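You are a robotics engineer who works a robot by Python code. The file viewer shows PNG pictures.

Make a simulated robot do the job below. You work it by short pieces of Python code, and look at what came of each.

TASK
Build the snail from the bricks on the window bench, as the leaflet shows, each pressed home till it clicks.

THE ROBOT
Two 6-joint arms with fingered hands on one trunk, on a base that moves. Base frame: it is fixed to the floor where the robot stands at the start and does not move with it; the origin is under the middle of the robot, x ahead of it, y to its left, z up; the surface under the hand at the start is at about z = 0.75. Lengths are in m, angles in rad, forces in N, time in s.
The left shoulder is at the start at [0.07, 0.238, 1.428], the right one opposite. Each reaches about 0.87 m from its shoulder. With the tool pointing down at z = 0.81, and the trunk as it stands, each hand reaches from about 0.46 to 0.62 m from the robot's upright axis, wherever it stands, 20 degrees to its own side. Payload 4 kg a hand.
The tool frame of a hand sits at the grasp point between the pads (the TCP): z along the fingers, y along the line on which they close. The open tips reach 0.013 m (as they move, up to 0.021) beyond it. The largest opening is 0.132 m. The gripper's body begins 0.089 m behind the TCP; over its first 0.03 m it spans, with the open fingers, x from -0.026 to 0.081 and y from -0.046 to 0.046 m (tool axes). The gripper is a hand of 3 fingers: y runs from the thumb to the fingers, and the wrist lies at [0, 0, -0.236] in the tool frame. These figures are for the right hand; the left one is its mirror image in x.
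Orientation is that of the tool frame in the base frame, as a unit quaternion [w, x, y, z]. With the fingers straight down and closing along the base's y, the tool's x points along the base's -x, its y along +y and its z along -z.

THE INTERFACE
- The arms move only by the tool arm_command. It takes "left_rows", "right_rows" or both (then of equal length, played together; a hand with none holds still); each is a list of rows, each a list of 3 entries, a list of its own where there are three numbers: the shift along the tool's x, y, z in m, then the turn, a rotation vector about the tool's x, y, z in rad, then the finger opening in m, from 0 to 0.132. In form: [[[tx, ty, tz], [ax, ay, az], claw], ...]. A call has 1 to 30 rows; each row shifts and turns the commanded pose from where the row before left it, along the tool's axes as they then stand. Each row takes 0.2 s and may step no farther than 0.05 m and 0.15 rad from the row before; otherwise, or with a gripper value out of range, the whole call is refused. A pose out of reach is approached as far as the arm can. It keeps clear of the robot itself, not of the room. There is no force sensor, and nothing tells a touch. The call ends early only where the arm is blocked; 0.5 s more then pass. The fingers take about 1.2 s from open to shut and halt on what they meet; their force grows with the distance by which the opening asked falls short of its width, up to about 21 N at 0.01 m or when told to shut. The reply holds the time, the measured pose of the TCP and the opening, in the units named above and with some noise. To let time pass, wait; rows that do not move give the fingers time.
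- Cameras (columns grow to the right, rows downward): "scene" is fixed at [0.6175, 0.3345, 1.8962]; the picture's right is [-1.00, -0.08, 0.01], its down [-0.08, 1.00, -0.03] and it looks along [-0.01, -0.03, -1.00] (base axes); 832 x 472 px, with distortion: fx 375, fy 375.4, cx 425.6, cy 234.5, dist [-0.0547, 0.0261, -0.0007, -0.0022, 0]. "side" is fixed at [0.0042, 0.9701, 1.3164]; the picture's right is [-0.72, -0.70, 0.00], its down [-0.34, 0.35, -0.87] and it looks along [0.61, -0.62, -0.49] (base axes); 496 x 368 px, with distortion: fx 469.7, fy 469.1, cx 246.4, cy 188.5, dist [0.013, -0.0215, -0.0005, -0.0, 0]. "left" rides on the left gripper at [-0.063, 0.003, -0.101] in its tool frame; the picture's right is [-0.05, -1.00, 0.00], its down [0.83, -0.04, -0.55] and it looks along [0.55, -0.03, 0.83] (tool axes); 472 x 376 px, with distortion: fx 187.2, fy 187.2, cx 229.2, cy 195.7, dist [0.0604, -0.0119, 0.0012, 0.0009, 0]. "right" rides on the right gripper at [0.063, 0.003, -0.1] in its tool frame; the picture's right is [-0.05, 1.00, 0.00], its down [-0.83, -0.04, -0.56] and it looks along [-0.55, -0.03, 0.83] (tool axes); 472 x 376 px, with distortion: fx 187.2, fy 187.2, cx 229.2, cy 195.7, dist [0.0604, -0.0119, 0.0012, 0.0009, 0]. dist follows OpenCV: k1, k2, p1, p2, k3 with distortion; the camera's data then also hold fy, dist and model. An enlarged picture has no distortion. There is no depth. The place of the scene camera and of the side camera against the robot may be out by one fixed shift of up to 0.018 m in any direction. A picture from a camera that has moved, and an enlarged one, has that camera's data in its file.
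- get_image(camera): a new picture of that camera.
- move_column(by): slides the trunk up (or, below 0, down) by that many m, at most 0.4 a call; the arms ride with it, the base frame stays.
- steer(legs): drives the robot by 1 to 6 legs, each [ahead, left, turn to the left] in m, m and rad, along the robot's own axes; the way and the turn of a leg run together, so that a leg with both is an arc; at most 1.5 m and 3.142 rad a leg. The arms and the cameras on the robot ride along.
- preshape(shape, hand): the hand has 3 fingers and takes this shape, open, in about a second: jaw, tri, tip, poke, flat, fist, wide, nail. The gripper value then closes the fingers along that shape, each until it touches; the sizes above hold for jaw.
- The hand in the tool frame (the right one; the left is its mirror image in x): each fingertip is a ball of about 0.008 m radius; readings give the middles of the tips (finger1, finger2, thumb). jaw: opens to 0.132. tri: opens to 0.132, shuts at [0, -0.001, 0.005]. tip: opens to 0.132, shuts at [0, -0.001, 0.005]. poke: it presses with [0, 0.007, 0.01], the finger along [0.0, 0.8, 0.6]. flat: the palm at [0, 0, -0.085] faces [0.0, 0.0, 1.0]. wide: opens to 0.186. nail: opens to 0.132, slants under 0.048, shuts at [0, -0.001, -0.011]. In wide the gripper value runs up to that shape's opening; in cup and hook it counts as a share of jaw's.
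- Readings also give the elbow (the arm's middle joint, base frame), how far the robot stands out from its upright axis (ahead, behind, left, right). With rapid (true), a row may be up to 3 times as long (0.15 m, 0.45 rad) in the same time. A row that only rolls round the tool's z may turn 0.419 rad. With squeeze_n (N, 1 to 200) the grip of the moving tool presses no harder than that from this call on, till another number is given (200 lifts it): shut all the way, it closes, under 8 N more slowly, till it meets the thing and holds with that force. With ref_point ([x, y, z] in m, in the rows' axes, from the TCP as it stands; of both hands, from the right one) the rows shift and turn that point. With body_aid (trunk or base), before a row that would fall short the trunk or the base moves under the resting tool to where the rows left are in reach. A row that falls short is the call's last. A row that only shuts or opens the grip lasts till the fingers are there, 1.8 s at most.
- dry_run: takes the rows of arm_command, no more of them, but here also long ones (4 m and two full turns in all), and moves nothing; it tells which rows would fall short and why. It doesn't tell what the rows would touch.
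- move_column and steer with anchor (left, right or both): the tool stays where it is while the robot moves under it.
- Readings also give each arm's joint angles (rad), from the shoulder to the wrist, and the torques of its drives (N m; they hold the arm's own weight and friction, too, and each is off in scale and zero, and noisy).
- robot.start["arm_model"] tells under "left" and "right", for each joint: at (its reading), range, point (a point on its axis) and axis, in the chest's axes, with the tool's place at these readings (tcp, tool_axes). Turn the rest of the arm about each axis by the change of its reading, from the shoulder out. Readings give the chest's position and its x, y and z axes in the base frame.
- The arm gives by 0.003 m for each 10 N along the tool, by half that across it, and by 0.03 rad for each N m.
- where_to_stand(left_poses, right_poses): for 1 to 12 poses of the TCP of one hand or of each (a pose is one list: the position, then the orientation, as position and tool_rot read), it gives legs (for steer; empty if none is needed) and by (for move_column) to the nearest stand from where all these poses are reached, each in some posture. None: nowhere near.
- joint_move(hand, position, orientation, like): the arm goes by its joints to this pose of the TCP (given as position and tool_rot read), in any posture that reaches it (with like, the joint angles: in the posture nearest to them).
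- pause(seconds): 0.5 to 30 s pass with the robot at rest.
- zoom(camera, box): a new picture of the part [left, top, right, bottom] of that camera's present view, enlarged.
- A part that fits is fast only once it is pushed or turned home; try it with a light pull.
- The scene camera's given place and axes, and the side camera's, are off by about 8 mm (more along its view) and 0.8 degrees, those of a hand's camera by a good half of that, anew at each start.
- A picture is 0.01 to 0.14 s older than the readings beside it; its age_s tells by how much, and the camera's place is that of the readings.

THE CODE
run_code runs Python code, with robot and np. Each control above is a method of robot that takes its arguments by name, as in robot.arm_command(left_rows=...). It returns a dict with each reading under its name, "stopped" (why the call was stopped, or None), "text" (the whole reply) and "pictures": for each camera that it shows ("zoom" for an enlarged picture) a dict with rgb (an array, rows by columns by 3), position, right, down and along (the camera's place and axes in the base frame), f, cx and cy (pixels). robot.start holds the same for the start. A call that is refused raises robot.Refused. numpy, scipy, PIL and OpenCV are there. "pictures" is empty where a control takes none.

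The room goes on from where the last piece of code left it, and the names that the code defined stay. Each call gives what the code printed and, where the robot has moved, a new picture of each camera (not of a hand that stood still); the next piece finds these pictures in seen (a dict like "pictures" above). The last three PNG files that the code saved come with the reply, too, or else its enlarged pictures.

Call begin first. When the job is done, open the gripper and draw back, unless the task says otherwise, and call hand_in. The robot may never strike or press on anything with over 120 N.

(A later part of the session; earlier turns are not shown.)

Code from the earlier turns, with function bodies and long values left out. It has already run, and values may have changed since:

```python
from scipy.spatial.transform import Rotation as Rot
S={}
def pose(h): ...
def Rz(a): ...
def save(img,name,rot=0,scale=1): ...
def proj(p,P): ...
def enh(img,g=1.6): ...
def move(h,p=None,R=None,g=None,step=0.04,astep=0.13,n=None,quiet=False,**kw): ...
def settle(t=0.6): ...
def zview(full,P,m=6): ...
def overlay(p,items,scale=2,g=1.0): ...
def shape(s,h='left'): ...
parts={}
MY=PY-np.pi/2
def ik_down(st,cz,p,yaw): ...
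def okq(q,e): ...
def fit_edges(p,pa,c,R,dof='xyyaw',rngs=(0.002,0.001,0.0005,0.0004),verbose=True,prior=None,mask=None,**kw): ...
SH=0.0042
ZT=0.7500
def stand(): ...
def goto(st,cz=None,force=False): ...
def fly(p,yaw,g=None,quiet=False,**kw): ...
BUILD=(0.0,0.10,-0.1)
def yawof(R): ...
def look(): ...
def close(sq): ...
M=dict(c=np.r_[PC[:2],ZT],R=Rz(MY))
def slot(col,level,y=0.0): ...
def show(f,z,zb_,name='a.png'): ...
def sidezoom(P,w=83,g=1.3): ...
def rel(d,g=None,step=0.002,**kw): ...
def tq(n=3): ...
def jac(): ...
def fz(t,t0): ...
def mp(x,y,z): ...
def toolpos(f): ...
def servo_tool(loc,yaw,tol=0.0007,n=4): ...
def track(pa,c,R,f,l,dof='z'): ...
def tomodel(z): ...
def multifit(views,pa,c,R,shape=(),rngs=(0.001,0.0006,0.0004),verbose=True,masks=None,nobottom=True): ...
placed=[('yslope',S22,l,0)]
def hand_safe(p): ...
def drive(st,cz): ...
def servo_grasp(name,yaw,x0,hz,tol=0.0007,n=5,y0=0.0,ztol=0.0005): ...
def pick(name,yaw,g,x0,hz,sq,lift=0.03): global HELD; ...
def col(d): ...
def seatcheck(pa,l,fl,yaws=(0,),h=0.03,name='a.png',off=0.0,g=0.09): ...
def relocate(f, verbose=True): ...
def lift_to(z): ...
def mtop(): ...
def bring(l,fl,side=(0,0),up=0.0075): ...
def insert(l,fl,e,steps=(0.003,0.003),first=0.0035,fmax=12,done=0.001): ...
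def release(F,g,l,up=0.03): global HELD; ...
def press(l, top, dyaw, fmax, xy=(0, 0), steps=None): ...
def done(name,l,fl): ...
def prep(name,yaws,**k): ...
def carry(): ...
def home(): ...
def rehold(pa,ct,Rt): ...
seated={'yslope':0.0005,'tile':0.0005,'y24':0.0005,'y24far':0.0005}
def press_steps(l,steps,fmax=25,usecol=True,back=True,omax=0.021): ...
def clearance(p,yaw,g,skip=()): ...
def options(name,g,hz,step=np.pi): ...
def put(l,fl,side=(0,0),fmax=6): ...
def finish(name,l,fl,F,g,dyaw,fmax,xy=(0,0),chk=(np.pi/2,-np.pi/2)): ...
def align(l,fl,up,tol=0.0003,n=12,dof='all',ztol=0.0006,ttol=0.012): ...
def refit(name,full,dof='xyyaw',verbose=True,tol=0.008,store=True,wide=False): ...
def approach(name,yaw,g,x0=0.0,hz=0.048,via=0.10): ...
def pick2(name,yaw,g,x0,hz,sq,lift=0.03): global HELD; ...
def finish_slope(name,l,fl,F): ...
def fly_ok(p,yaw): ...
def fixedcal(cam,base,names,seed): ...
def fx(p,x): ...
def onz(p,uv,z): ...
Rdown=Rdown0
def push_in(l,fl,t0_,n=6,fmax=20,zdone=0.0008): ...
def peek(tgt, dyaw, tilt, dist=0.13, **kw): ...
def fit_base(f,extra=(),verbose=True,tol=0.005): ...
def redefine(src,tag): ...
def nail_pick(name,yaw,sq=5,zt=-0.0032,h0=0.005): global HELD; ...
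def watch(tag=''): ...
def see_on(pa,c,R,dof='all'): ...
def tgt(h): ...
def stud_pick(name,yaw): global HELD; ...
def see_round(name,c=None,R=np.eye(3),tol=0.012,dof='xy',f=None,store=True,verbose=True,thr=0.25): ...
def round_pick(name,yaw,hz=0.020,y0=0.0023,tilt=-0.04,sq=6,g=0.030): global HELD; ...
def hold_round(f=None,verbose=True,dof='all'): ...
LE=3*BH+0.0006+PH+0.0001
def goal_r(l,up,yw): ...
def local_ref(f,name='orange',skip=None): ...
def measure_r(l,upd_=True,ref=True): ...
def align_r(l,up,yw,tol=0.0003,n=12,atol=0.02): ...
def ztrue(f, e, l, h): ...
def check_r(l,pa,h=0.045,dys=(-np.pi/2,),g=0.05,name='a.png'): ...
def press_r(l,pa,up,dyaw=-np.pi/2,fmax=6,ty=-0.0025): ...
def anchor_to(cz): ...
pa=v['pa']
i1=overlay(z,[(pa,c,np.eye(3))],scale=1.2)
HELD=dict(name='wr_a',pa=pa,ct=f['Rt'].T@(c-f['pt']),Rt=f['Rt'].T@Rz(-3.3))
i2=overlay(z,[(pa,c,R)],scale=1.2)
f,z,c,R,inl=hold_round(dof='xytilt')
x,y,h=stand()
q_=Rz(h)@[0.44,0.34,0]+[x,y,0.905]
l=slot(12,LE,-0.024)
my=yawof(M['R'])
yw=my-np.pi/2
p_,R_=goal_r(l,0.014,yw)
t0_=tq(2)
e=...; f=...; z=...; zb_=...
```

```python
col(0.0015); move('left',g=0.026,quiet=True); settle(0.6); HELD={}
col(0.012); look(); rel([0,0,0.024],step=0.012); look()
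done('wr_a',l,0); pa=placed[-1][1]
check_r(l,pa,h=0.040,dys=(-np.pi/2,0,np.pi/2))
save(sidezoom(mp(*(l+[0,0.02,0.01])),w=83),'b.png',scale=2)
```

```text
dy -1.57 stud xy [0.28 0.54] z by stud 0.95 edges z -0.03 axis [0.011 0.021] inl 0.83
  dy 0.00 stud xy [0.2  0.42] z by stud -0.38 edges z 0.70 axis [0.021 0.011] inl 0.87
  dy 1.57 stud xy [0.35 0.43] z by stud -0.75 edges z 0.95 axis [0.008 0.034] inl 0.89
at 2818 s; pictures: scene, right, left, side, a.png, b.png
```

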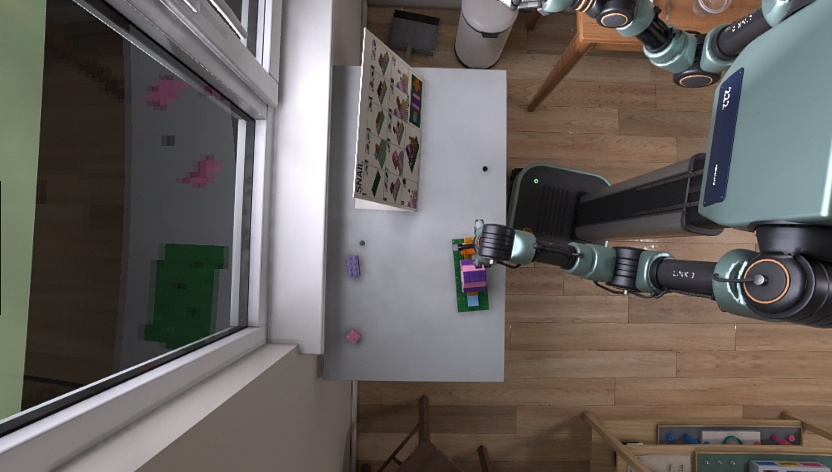

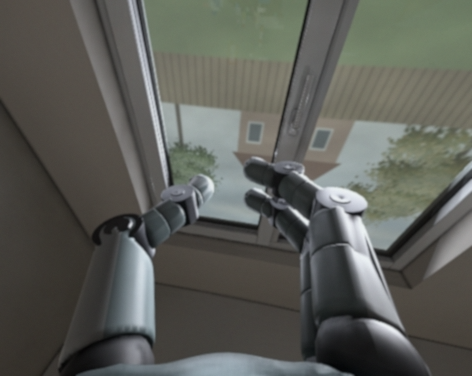

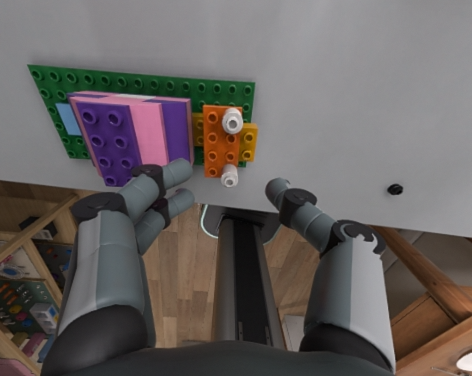

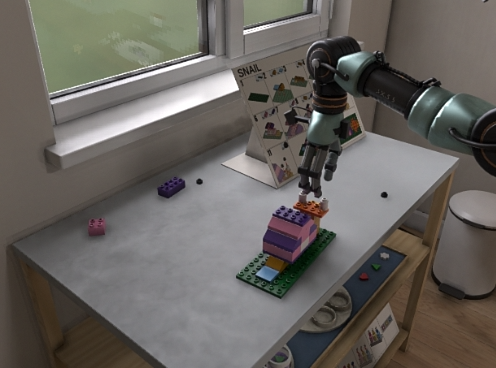

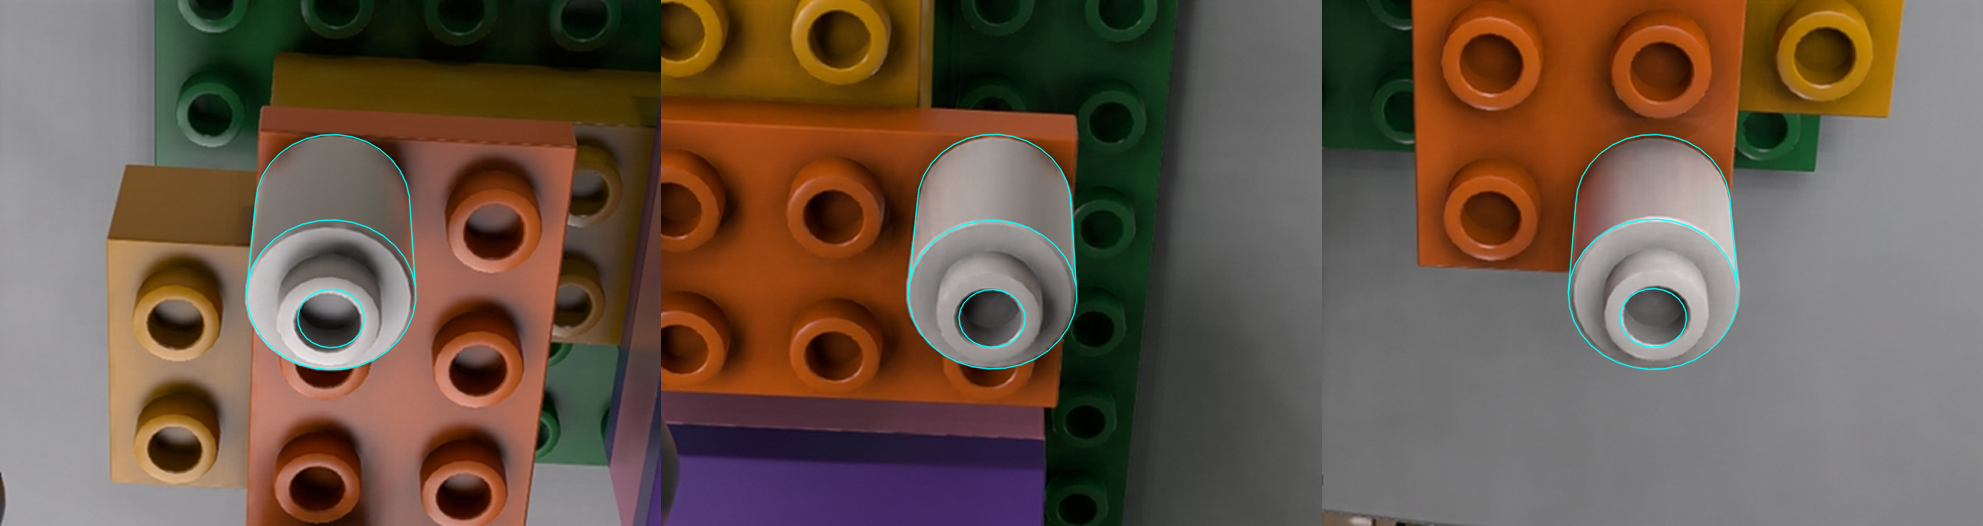

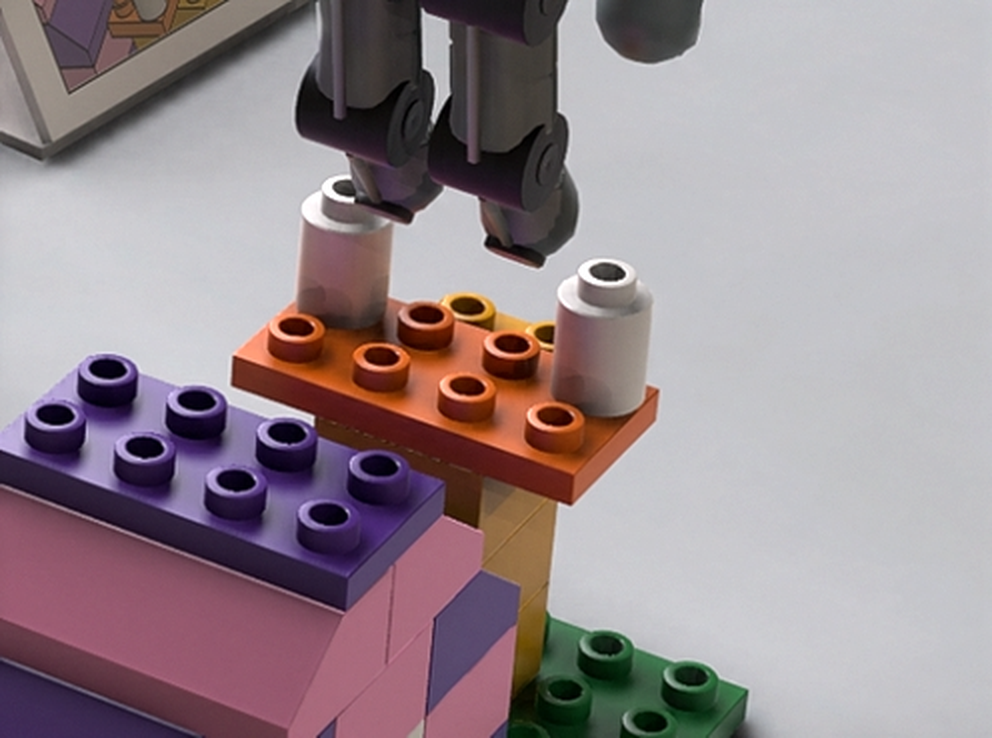

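```python
def press_r(l,pa,up,dyaw=-np.pi/2,fmax=6,ty=-0.0025,ex=(0,0)):
    xy=(Rz(dyaw)@[0,0.001-ty,0])[:2]+ex
    press(l,pa.h+SH+up,dyaw,fmax,xy=tuple(xy),steps=[0.0055]+[0.002]*8)
press_r(l,pa,0.0002,dyaw=np.pi/2,fmax=5.0,ex=(0.0005,-0.0008))
check_r(l,pa,h=0.040,dys=(np.pi/2,0,-np.pi/2))
```

```text
press from [-1.7 -0.4 40.5]
  down 6 tool [-1.3 -0.7 36. ] F~1.3 tipz [4.2, 4.2, 1.9] 
  down 8 tool [-1.  -0.9 35.6] F~3.7 tipz [4.2, 4.2, 1.9] 
  down 10 tool [-0.6 -0.8 35.2] F~6.3 tipz [4.2, 4.2, 0.8] 
  dy 1.57 stud xy [0.14 0.08] z by stud -0.14 edges z 0.73 axis [-0.001  0.013] inl 0.88
  dy 0.00 stud xy [0.07 0.06] z by stud -0.14 edges z 0.63 axis [ 0.014 -0.005] inl 0.95
  dy -1.57 stud xy [ 0.06 -0.01] z by stud -0.03 edges z -0.09 axis [0. 0.] inl 0.82
at 2860 s; pictures: scene, left, side, a.png
```

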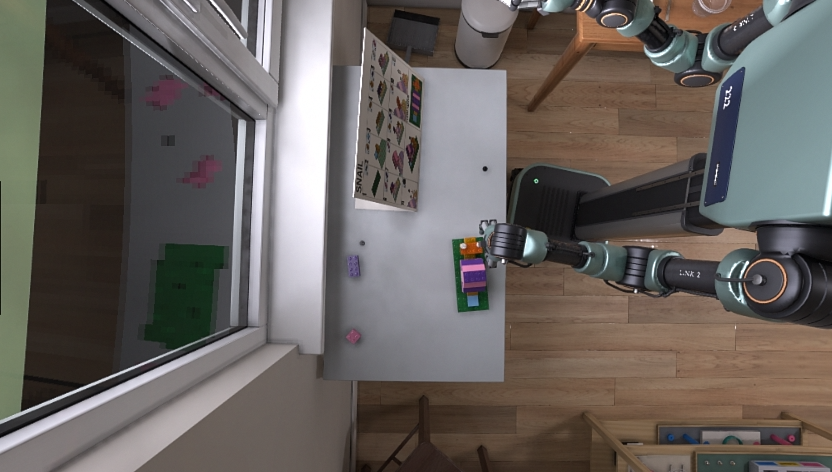

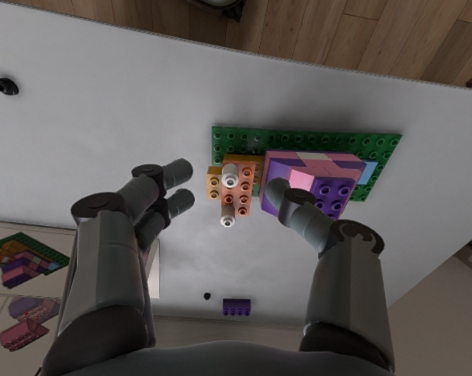

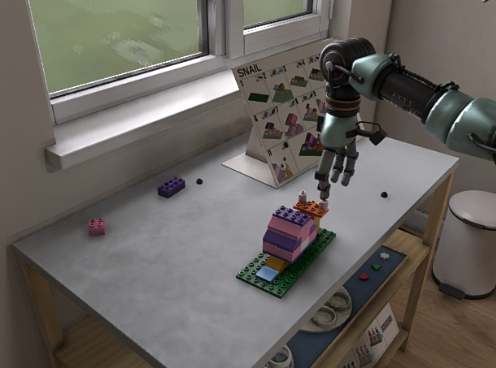

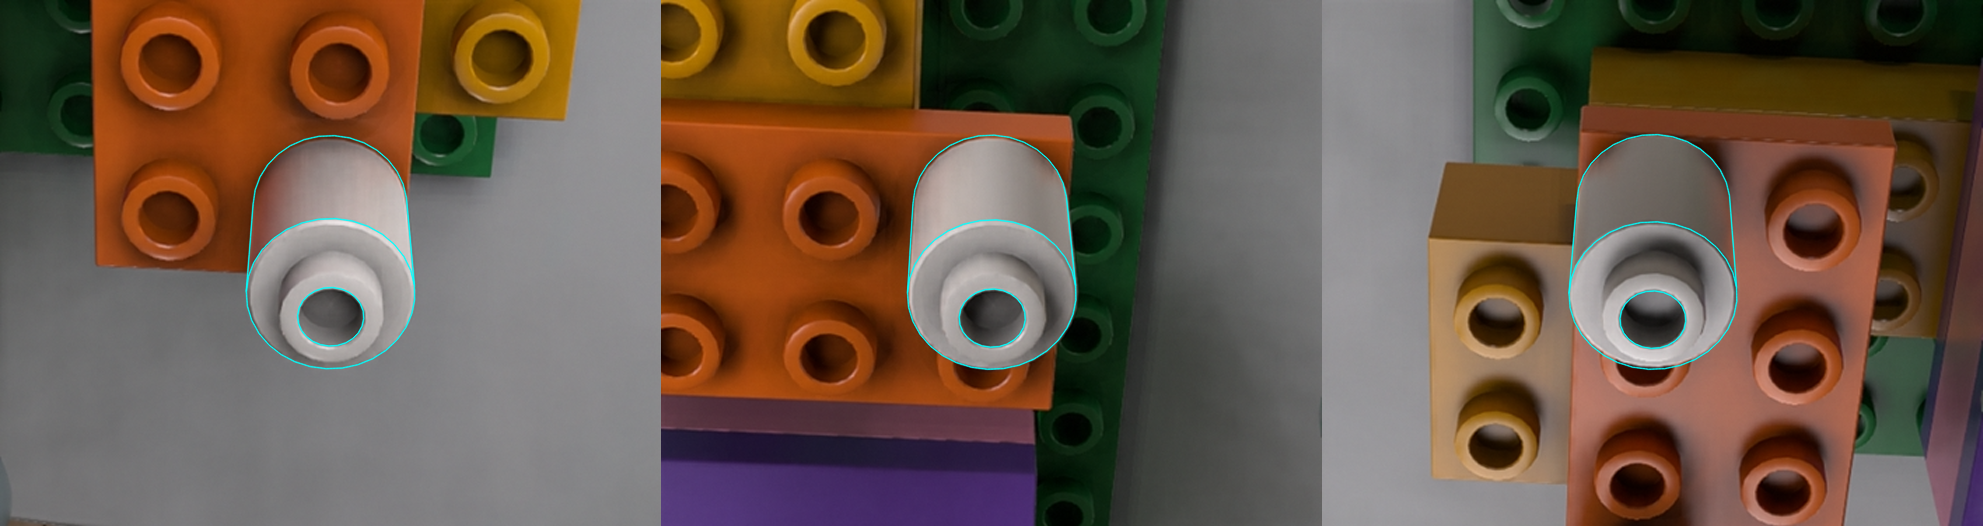

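```python
seated['wr_a']=0.0
st=(-0.04,0.06,-0.5)
for p_,y_ in ((parts['br_b']['c']+[0,0,-0.002],-1.57),(parts['br_b']['c']+[0,0,0.1],-1.57),((0.56,0.2,0.748),-1.57),(mp(0.088,0.024,0.09),MY-np.pi/2),(mp(0.088,-0.024,0.14),MY-np.pi/2),(mp(0.088,-0.024,0.09),MY+np.pi/2)):
    q,e=ik_down(st,1.39,p_,y_); print(np.round(p_,3),np.round(q,2),okq(q,e))
drive(st,1.39)
v=parts['br_b']; pa=v['pa']; yaw=-1.57
fly(v['c']+[0.003,0.003,0.14],yaw,quiet=True); fly(v['c']+[0.003,0.003,0.07],yaw,quiet=True)
shape('nail'); move('left',g=0.026,quiet=True,squeeze_n=200); settle(0.8)
f,z,c,c2,R2,inl=see_round('br_b'); i1=overlay(z,[(pa,c,np.eye(3))],scale=1.4,g=1.5)
fly(v['c']+[0,0,0.03],yaw,quiet=True,step=0.015); f,z,c,c2,R2,inl=see_round('br_b',tol=0.005)
save(np.hstack([i1,overlay(z,[(pa,c,np.eye(3))],scale=1.4,g=1.5)]),'a.png')
```

```text
[0.447 0.058 0.748] [ 0.08 -0.01  0.    1.3  -0.01 -1.38  0.5 ] True
[0.447 0.058 0.85 ] [ 0.04 -0.02  0.    1.67 -0.01 -1.71  0.5 ] True
[0.56  0.2   0.748] [ 0.26  0.34  0.    0.97  0.34 -1.26  0.3 ] True
[0.503 0.305 0.839] [-0.19  0.75  0.    1.57  0.75 -1.38 -0.9 ] True
[0.456 0.297 0.889] [-0.42  0.98  0.    1.88  0.89 -1.34 -0.64] True
[0.456 0.297 0.839] [-0.35  0.78  0.    1.74  0.75 -1.35  2.36] True
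stand (-0.0384, 0.0568, -0.491) chest z 1.3892 hand [0.5095 0.1498 0.9042] clear 0.124
  br_b stud [0.4478 0.0579 0.75  ] edges [0.4475 0.0581 0.75  ] inl 0.85 moved [ 0.8 -0.5  0. ]
  br_b stud [0.4481 0.0569 0.75  ] edges [0.4479 0.0582 0.75  ] inl 0.81 moved [ 0.4 -1.   0. ]
at 2876 s; pictures: scene, right, left, side, a.png
```

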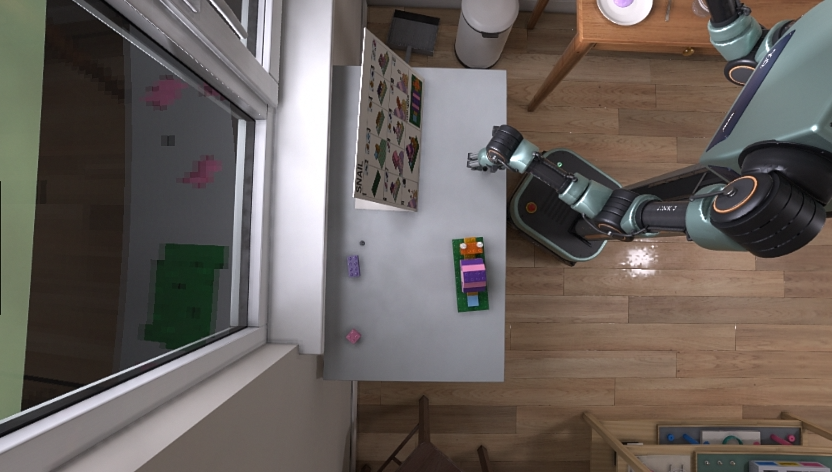

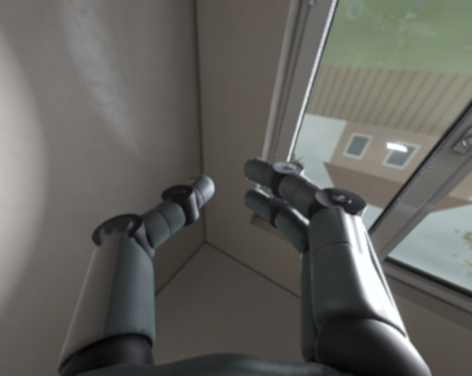

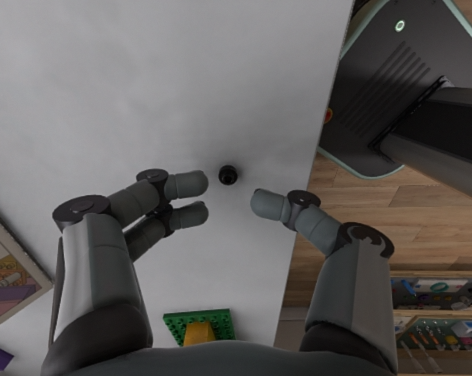

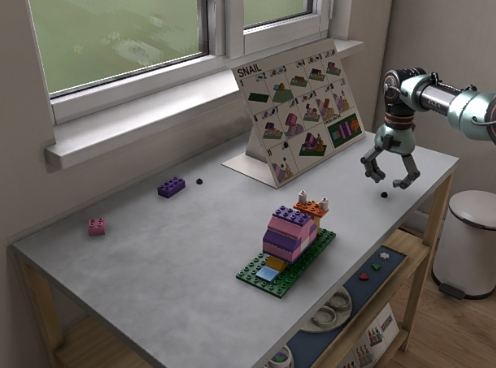

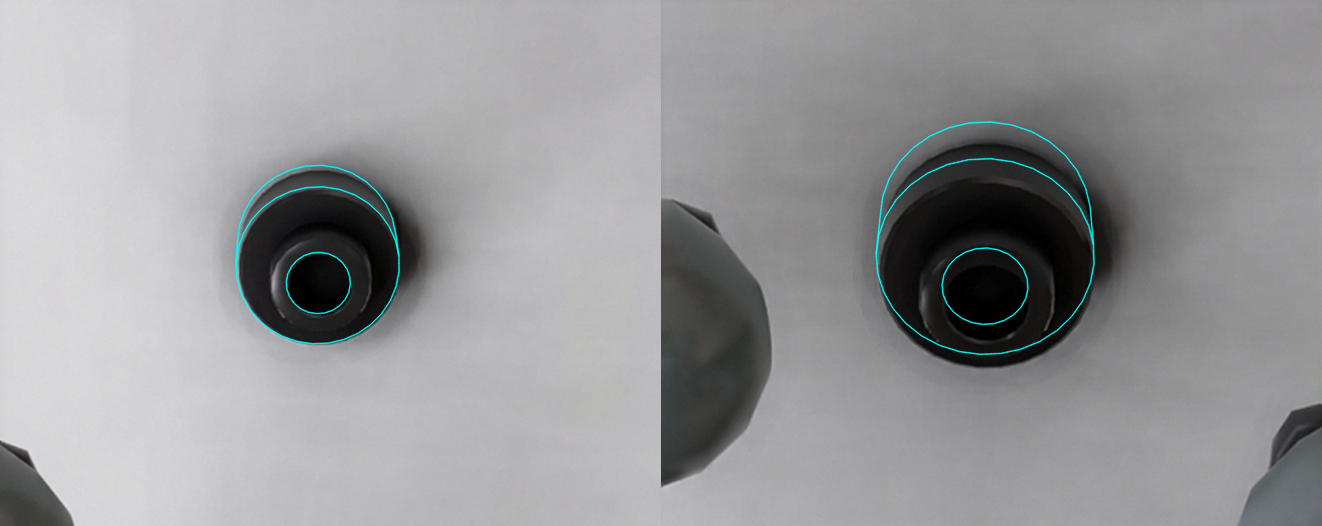

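```python
r=look()
print(stand())
```

```text
(-0.0384, 0.0569, -0.491)
at 2876 s; pictures: scene, side
```

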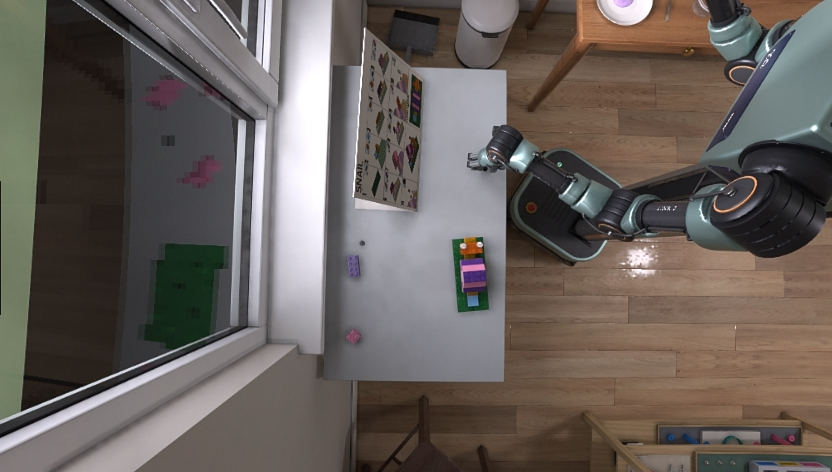

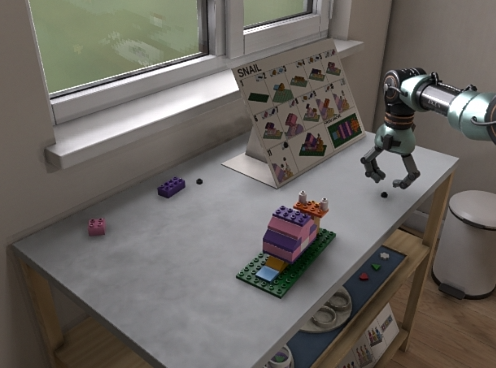

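```python
parts['br_b']['c']=np.array([0.4479,0.0582,ZT])
f,z,c,c2,R2,inl=see_round('br_b',store=False)
print(S['left_position'] if 'left_position' in S else list(S.keys()))
print(S['left_fingertips'],S['left_grip_width'])
save(np.hstack([overlay(z,[(pa,c2,np.eye(3))],scale=1.4)]),'a.png')
from PIL import Image
Image.fromarray(f['rgb']).resize((944,752)).save('b.png')
```

```text
    free={'xy':[0,1],'xyz':[0,1,2],'xyyaw':[0,1,5],'xyzyaw':[0,1,2,5],'all':[0,1,2,3,4,5],'z':[2],'xytilt':[0,1,3,4],'ztilt':[2,3,4]}[dof]
    for rng in rngs:
        X,T,K=samples(pa,R.T@(p['position']-c),**kw); W=X@R.T+c
        ok=finger_mask(p,W)
        if mask is not None: ok&=mask(W)
        X,T,K,W=X[ok],T[ok],K[ok],W[ok]
        tg,n,ok,w,ppm=edge_meas(p,W,T@R.T,K,rng,R); ntot=len(X)
        X,tg,n,w,ppm=X[ok],tg[ok],n[ok],w[ok],ppm[ok]
    move('left',tg(0.042),Rg,g=g,step=0.01,quiet=True); settle(0.5); see_round(name,tol=0.004,verbose=False)
    move('left',tg(hz+0.004),Rg,step=0.008,quiet=True)
    for i in range(7):
        f,z,c,c2,R2,inl=see_round(name,tol=0.004,verbose=False); e=tg(hz+0.003)-f['pt']; print('  err',np.round(Rz(yaw).T@e*1000,2),'inl %.2f'%inl)
        if np.abs(e[:2]).max()<0.0005 and abs(e[2])<0.0015: break
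        move('left',tg(hz+0.003),Rg,step=0.008,quiet=True)
    col(hz-(f['pt'][2]-ZT)); f,z,c,c2,R2,inl=see_round(name,tol=0.004,verbose=False); i1=overlay(z,[(pa,c,np.eye(3))],scale=1.2)
    close(sq)
    f=look(); R=Rz(yaw); HELD=dict(name=name,pa=pa,ct=f['Rt'].T@(c-f['pt']),Rt=f['Rt'].T@R)
    f,z,c,R,inl=hold_round(f); i2=overlay(z,[(pa,c,R)],scale=1.2)
    col(0.004); f,z,c,R,inl=hold_round(); col(0.008); f,z,c,R,inl=hold_round()
    save(np.hstack([i1,i2,overlay(z,[(pa,c,R)],scale=1.2)]),'a.png')

    if p[2]<0.90: fly([p[0],p[1],0.905],cyaw(),quiet=True)
    q=Rz(h)@[0.44,0.34,0]+[x,y,0.905]
    fly(q,h-1.35,quiet=True)

  br_b stud [0.4481 0.057  0.75  ] edges [0.4479 0.0582 0.75  ] inl 0.76 moved [ 0.2 -1.2  0. ]
[0.4475, 0.0561, 0.7815]
[[-0.0119, 0.021, -0.0098], [0.0115, 0.0207, -0.0096], [-0.0003, -0.0221, -0.0125]] 0.025
at 2877 s; pictures: scene, side, a.png, b.png
```

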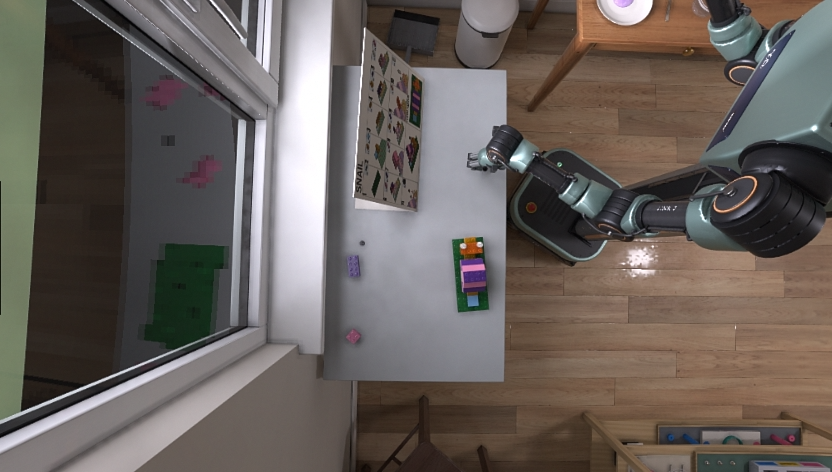

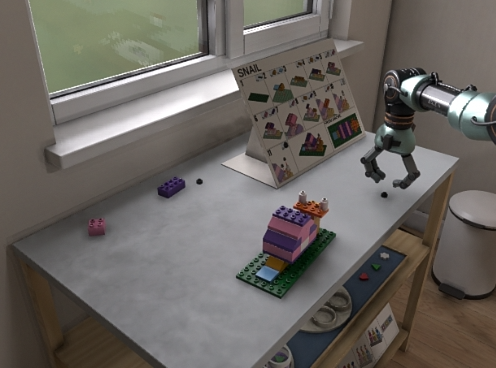

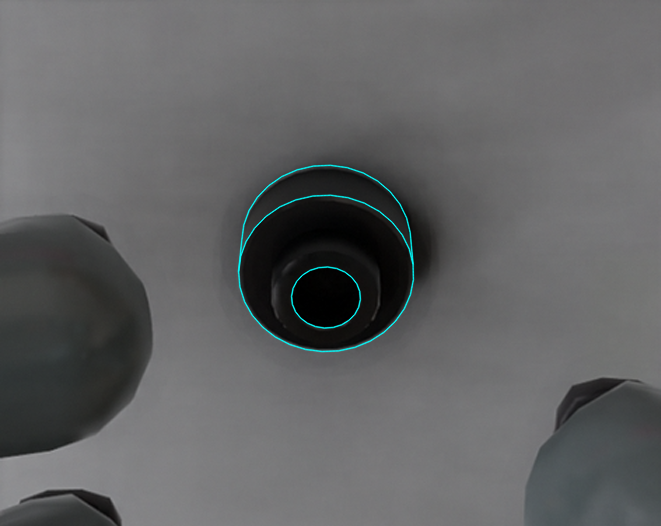

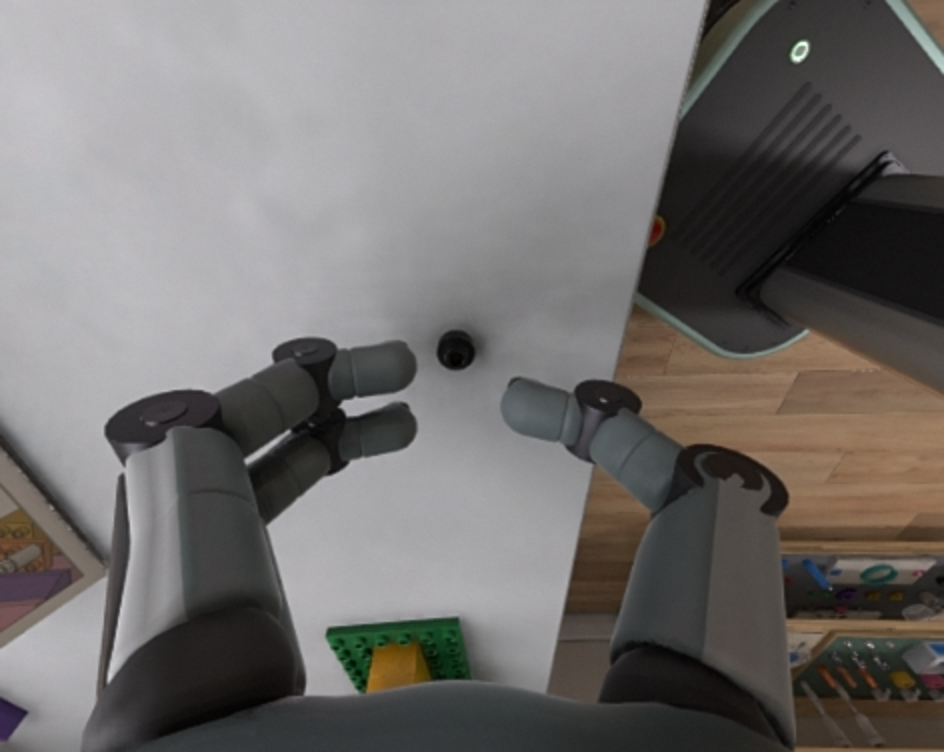

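```python
ims=[]
for g in [0.012,0.006,0.0]:
    move('left',g=g,quiet=True); settle(0.8)
    a=[]
    for i in range(3): settle(0.5); a.append(S['left_fingertips'])
    print(g,S['left_grip_width'],np.round(np.mean(a,0)*1000,1).tolist())
    f=look(); P=np.array([[x,y,zz] for x in (-0.022,0.018) for y in (-0.02,0.02) for zz in (-0.015,0.003)])@f['Rt'].T+f['pt']
    z=zview(f,P,m=2); ims.append(np.array(Image.fromarray(z['rgb']).resize((500,int(500*z['rgb'].shape[0]/z['rgb'].shape[1])))))
h=min(i.shape[0] for i in ims)
Image.fromarray(np.hstack([i[:h] for i in ims])).save('a.png')
sidezoom(f['pt'],0.04)
```

```text
0.012 0.0119 [[-11.9, 14.6, -11.2], [12.1, 14.2, -11.0], [0.4, -15.0, -12.1]]
0.006 0.0059 [[-11.7, 10.8, -11.3], [12.5, 10.8, -10.5], [0.0, -12.4, -12.1]]
0.0 0.0 [[-12.4, 1.5, -12.8], [12.0, 1.2, -11.9], [0.2, -3.1, -13.6]]
at 2892 s; pictures: scene, left, side, a.png
```

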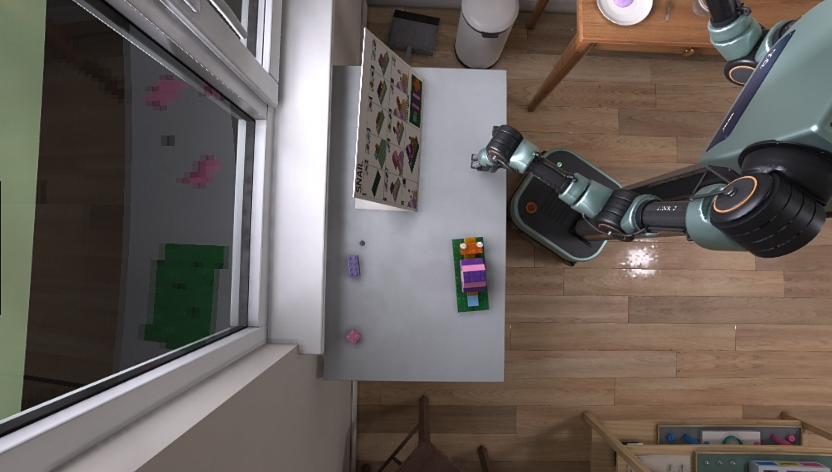

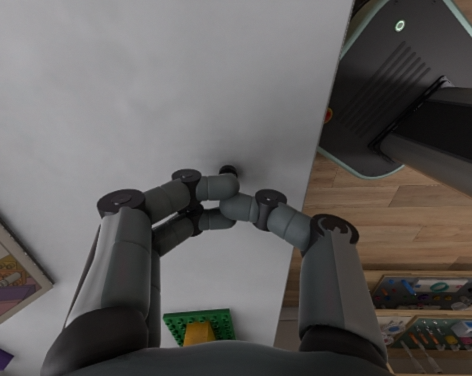

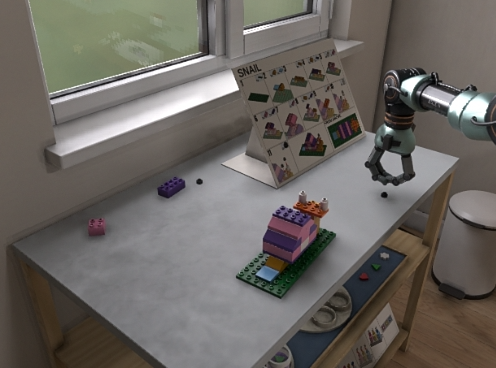

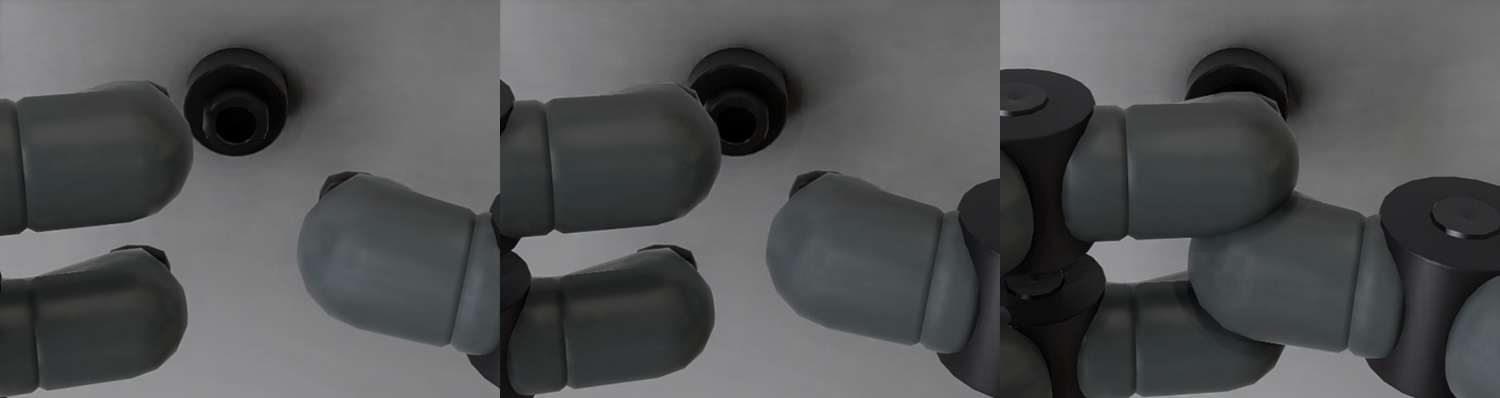

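```python
for g in [0.010,0.004,0.010,0.002]:
    move('left',g=g,quiet=True); settle(0.8)
    a=[]
    for i in range(2): settle(0.5); a.append(S['left_fingertips'])
    print(g,S['left_grip_width'],np.round(np.mean(a,0)*1000,1).tolist())
def see_black(name,f=None,store=True,rngs=(0.002,0.0012,0.0007,0.0004),verbose=True):
    v=parts[name]; pa=v['pa']; c0=v['c']; f=f or look(); H=pa.hull(); z=zview(f,H+c0+np.sign(H)*[0.004,0.004,0],m=8)
    c2,R2,inl=fit_edges(z,pa,c0,np.eye(3),'xy',rngs=rngs,verbose=False)
    if verbose: print('  %s'%name,np.round(c2,4),'inl %.2f'%inl,'in tool',np.round(f['Rt'].T@(c2-f['pt'])*1000,2),'tcp z %.2f'%((f['pt'][2]-ZT)*1000))
    if store and inl>0.5: v['c']=np.r_[c2[:2],ZT]
    return f,z,c2,inl
name='br_b'; v=parts[name]; x0,y0=-0.006,-0.0007
Rg=Rdown(yaw)@Rot.from_rotvec([-0.04,0,0]).as_matrix()
def tg(h): return v['c']+[0,0,h]-Rdown(yaw)@[x0,y0,0]
move('left',tg(0.02),Rg,g=0.022,step=0.008,quiet=True); see_black(name)
move('left',tg(0.008),Rg,step=0.008,quiet=True)
for i in range(6):
    f,z,c,inl=see_black(name); e=tg(0.006)-f['pt']; print('  err',np.round(Rdown(yaw).T@e*1000,2))
    if np.abs(e[:2]).max()<0.0004 and abs(e[2])<0.0015: break
    move('left',tg(0.006),Rg,step=0.008,quiet=True)
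save(overlay(z,[(pa,c,np.eye(3))],scale=1.4),'a.png')
```

```text
0.01 0.0088 [[-12.0, 12.5, -10.2], [12.2, 13.4, -11.1], [0.1, -14.2, -12.5]]
0.004 0.0044 [[-10.8, 10.0, -11.1], [12.1, 10.6, -10.8], [0.2, -11.2, -12.1]]
0.01 0.0086 [[-12.8, 13.0, -11.5], [11.9, 13.1, -10.5], [0.2, -13.2, -12.0]]
0.002 0.0 [[-11.9, 3.1, -10.6], [12.1, 2.8, -10.7], [-0.7, -2.2, -12.5]]
  br_b [0.4472 0.0588 0.75  ] inl 0.73 in tool [-6.25 -1.24 20.82] tcp z 20.87
  br_b [0.4483 0.0582 0.75  ] inl 0.64 in tool [-5.93  0.36  8.01] tcp z 8.00
  err [0.08 1.33 2.  ]
  br_b [0.4474 0.0585 0.75  ] inl 0.64 in tool [-6.26 -1.75  5.33] tcp z 5.41
  err [-0.26 -0.76 -0.59]
  br_b [0.448  0.0578 0.75  ] inl 0.55 in tool [-5.83 -1.36  4.87] tcp z 4.89
  err [ 0.15 -0.47 -1.11]
  br_b [0.4479 0.0575 0.75  ] inl 0.61 in tool [-6.28 -0.94  6.74] tcp z 6.75
  err [-0.31  0.04  0.75]
at 2912 s; pictures: scene, left, side, a.png
```

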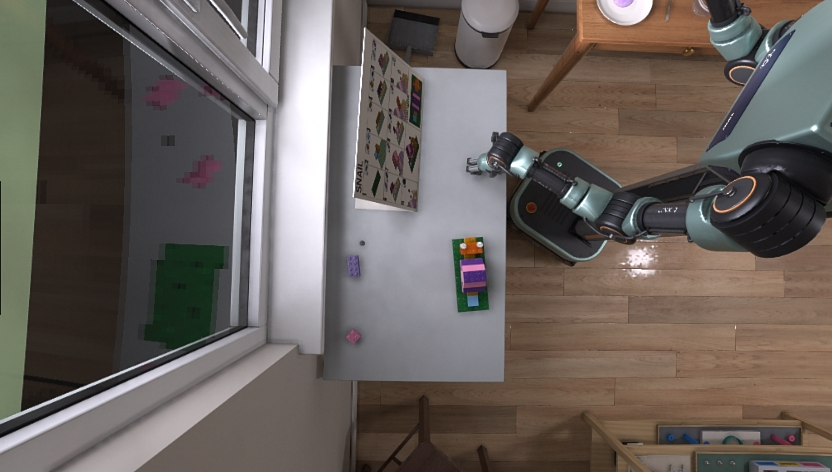

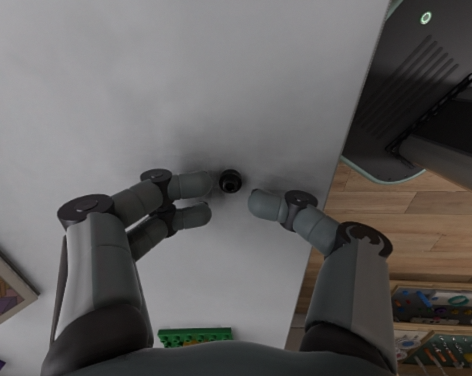

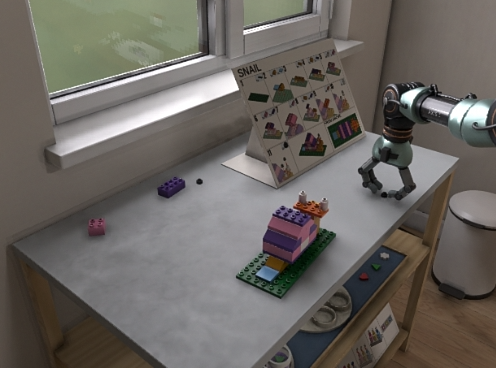

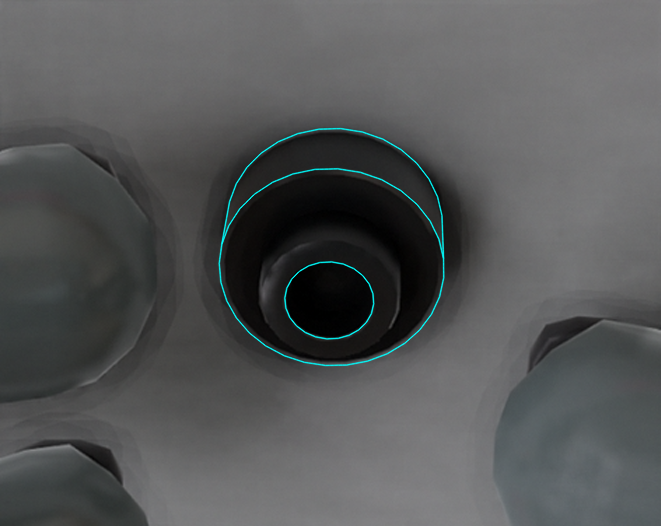

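```python
a=[]
for i in range(6): settle(0.5); a.append(S['left_fingertips'])
tips=np.mean(a,0); print(np.round(tips*1000,1))
f=look(); P=np.array([[x,y,zz] for x in (-0.024,0.02) for y in (-0.028,0.028) for zz in (-0.015,0.005)])@f['Rt'].T+f['pt']
z=zview(f,P,m=2)
import cv2
im=enh(z['rgb'],1.6).copy() if callable(enh) else z['rgb'].copy()
im=np.array(im); sc=2; im=cv2.resize(im,None,fx=sc,fy=sc,interpolation=cv2.INTER_CUBIC)
def pj(t): return (proj(z,np.atleast_2d(t)@f['Rt'].T+f['pt'])+0.5)*sc-0.5
for t in tips:
    sg=np.sign(t[1]); c_=pj(t)[0]; 
    d=np.linalg.norm(f['pt']+f['Rt']@t-z['position']); cv2.circle(im,tuple(int(x) for x in c_),int(z['f']*0.008/d*sc),(0,255,0),1)
    L=pj(np.array([t+[dx,-sg*0.0034,0.0093] for dx in (-0.0055,0,0.0055)]))
    cv2.polylines(im,[L.astype(np.int32)],False,(255,0,0),1); cv2.circle(im,tuple(int(x) for x in L[1]),3,(255,0,0),1)
Image.fromarray(im).save('a.png')
Image.fromarray(sidezoom(f['pt'])).save('b.png') if not isinstance(sidezoom(f['pt']),Image.Image) else sidezoom(f['pt']).save('b.png')
```

```text
[[-12.4  18.9 -11. ]
 [ 12.4  18.4 -11.7]
 [ -0.7 -19.9 -12. ]]
at 2915 s; pictures: scene, side, a.png, b.png
```

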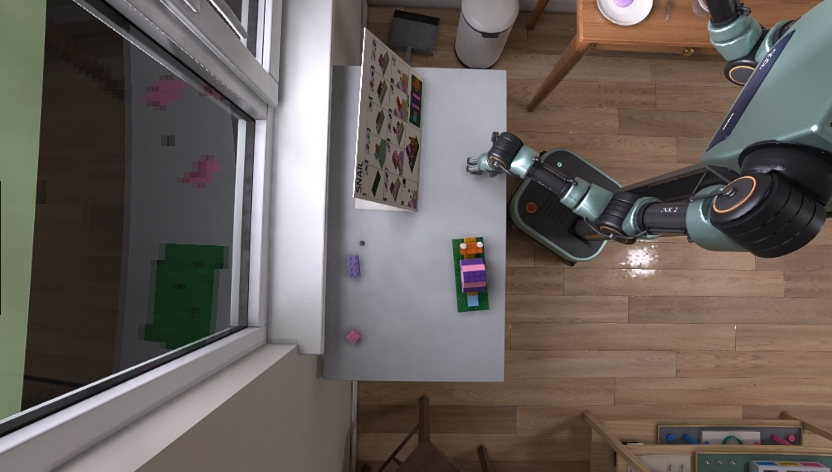

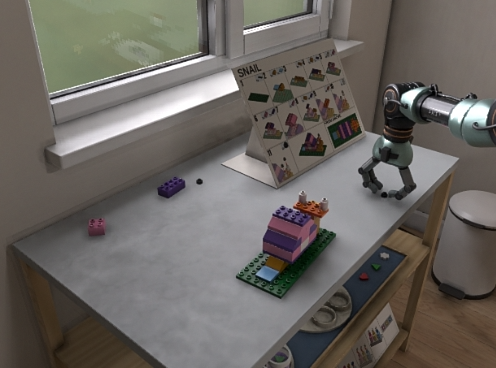

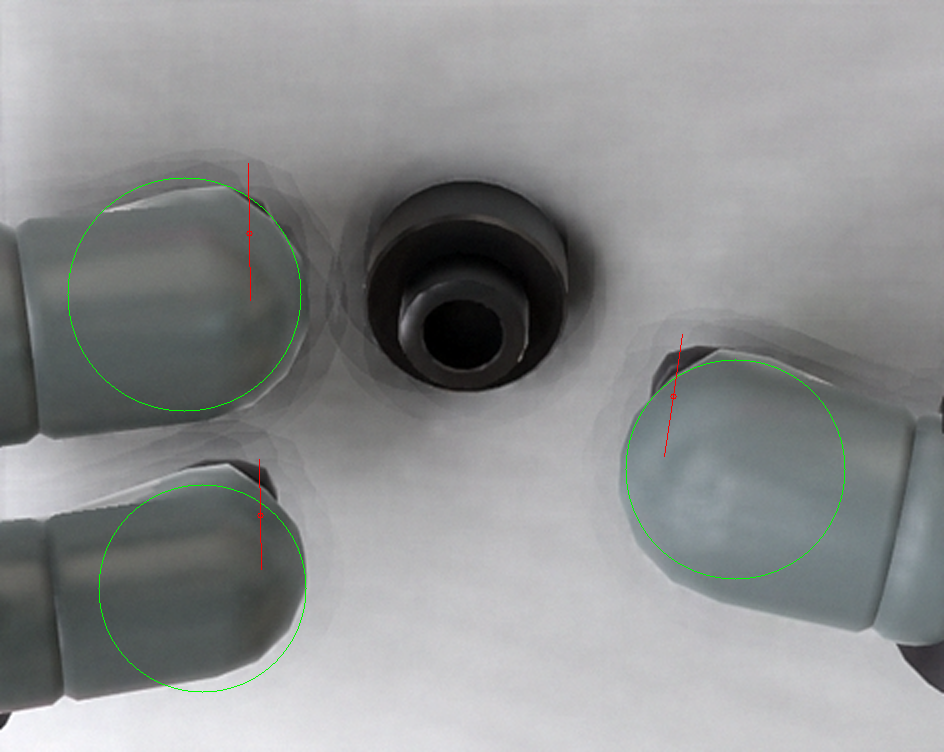

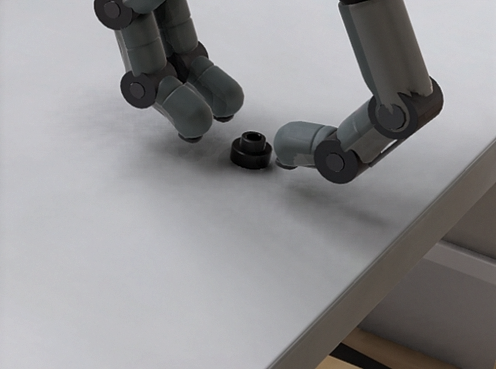

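```python
def snap(scale=1.0,g=1.6):
    f=look(); P=np.array([[x,y,zz] for x in (-0.024,0.012) for y in (-0.02,0.02) for zz in (-0.012,0.005)])@f['Rt'].T+f['pt']
    z=zview(f,P,m=1); im=np.array(enh(z['rgb'],g)); return f,z,im
def tipsavg(n=3):
    a=[];g=[];p=[]
    for i in range(n): settle(0.5); a.append(S['left_fingertips']); g.append(S['left_grip_width']); p.append(pose('left')[0])
    return np.round(np.mean(a,0)*1000,1).tolist(),round(np.mean(g)*1000,1),np.round((np.mean(p,0)-[0,0,ZT])*1000,1)
t=tipsavg(); print(t)
col(0.0015-t[2][2]/1000); f,z,c,inl=see_black(name); print(tipsavg())
move('left',g=0.012,quiet=True); f,z,i1=snap(); print(tipsavg())
move('left',g=0.008,quiet=True); f,z,i2=snap(); print(tipsavg())
move('left',g=0.004,quiet=True); f,z,i3=snap(); print(tipsavg())
Image.fromarray(np.hstack([i1,i2,i3])).save('a.png')
Image.fromarray(np.array(sidezoom(f['pt']))).save('b.png')
```

```text
([[-12.4, 18.9, -11.0], [12.4, 18.4, -11.7], [-0.7, -19.9, -12.0]], np.float64(21.4), array([447.7,  63. ,   6.9]))
  br_b [0.4472 0.0581 0.75  ] inl 0.56 in tool [-5.55 -0.6   1.18] tcp z 1.18
([[-12.4, 18.9, -11.0], [12.4, 18.4, -11.7], [-0.7, -19.9, -12.0]], np.float64(21.4), array([447.4,  63.1,   1.4]))
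([[-12.3, 12.9, -11.1], [12.1, 13.9, -10.7], [0.7, -15.3, -12.0]], np.float64(11.1), array([447.3,  63.1,   1.4]))
([[-11.6, 12.6, -10.5], [11.2, 11.8, -11.2], [0.2, -13.1, -11.7]], np.float64(8.6), array([447.3,  63.1,   1.4]))
([[-11.8, 12.3, -11.7], [12.4, 9.6, -10.7], [0.2, -12.0, -11.8]], np.float64(5.8), array([447.3,  63. ,   1.7]))
at 2929 s; pictures: scene, right, left, side, a.png, b.png
```

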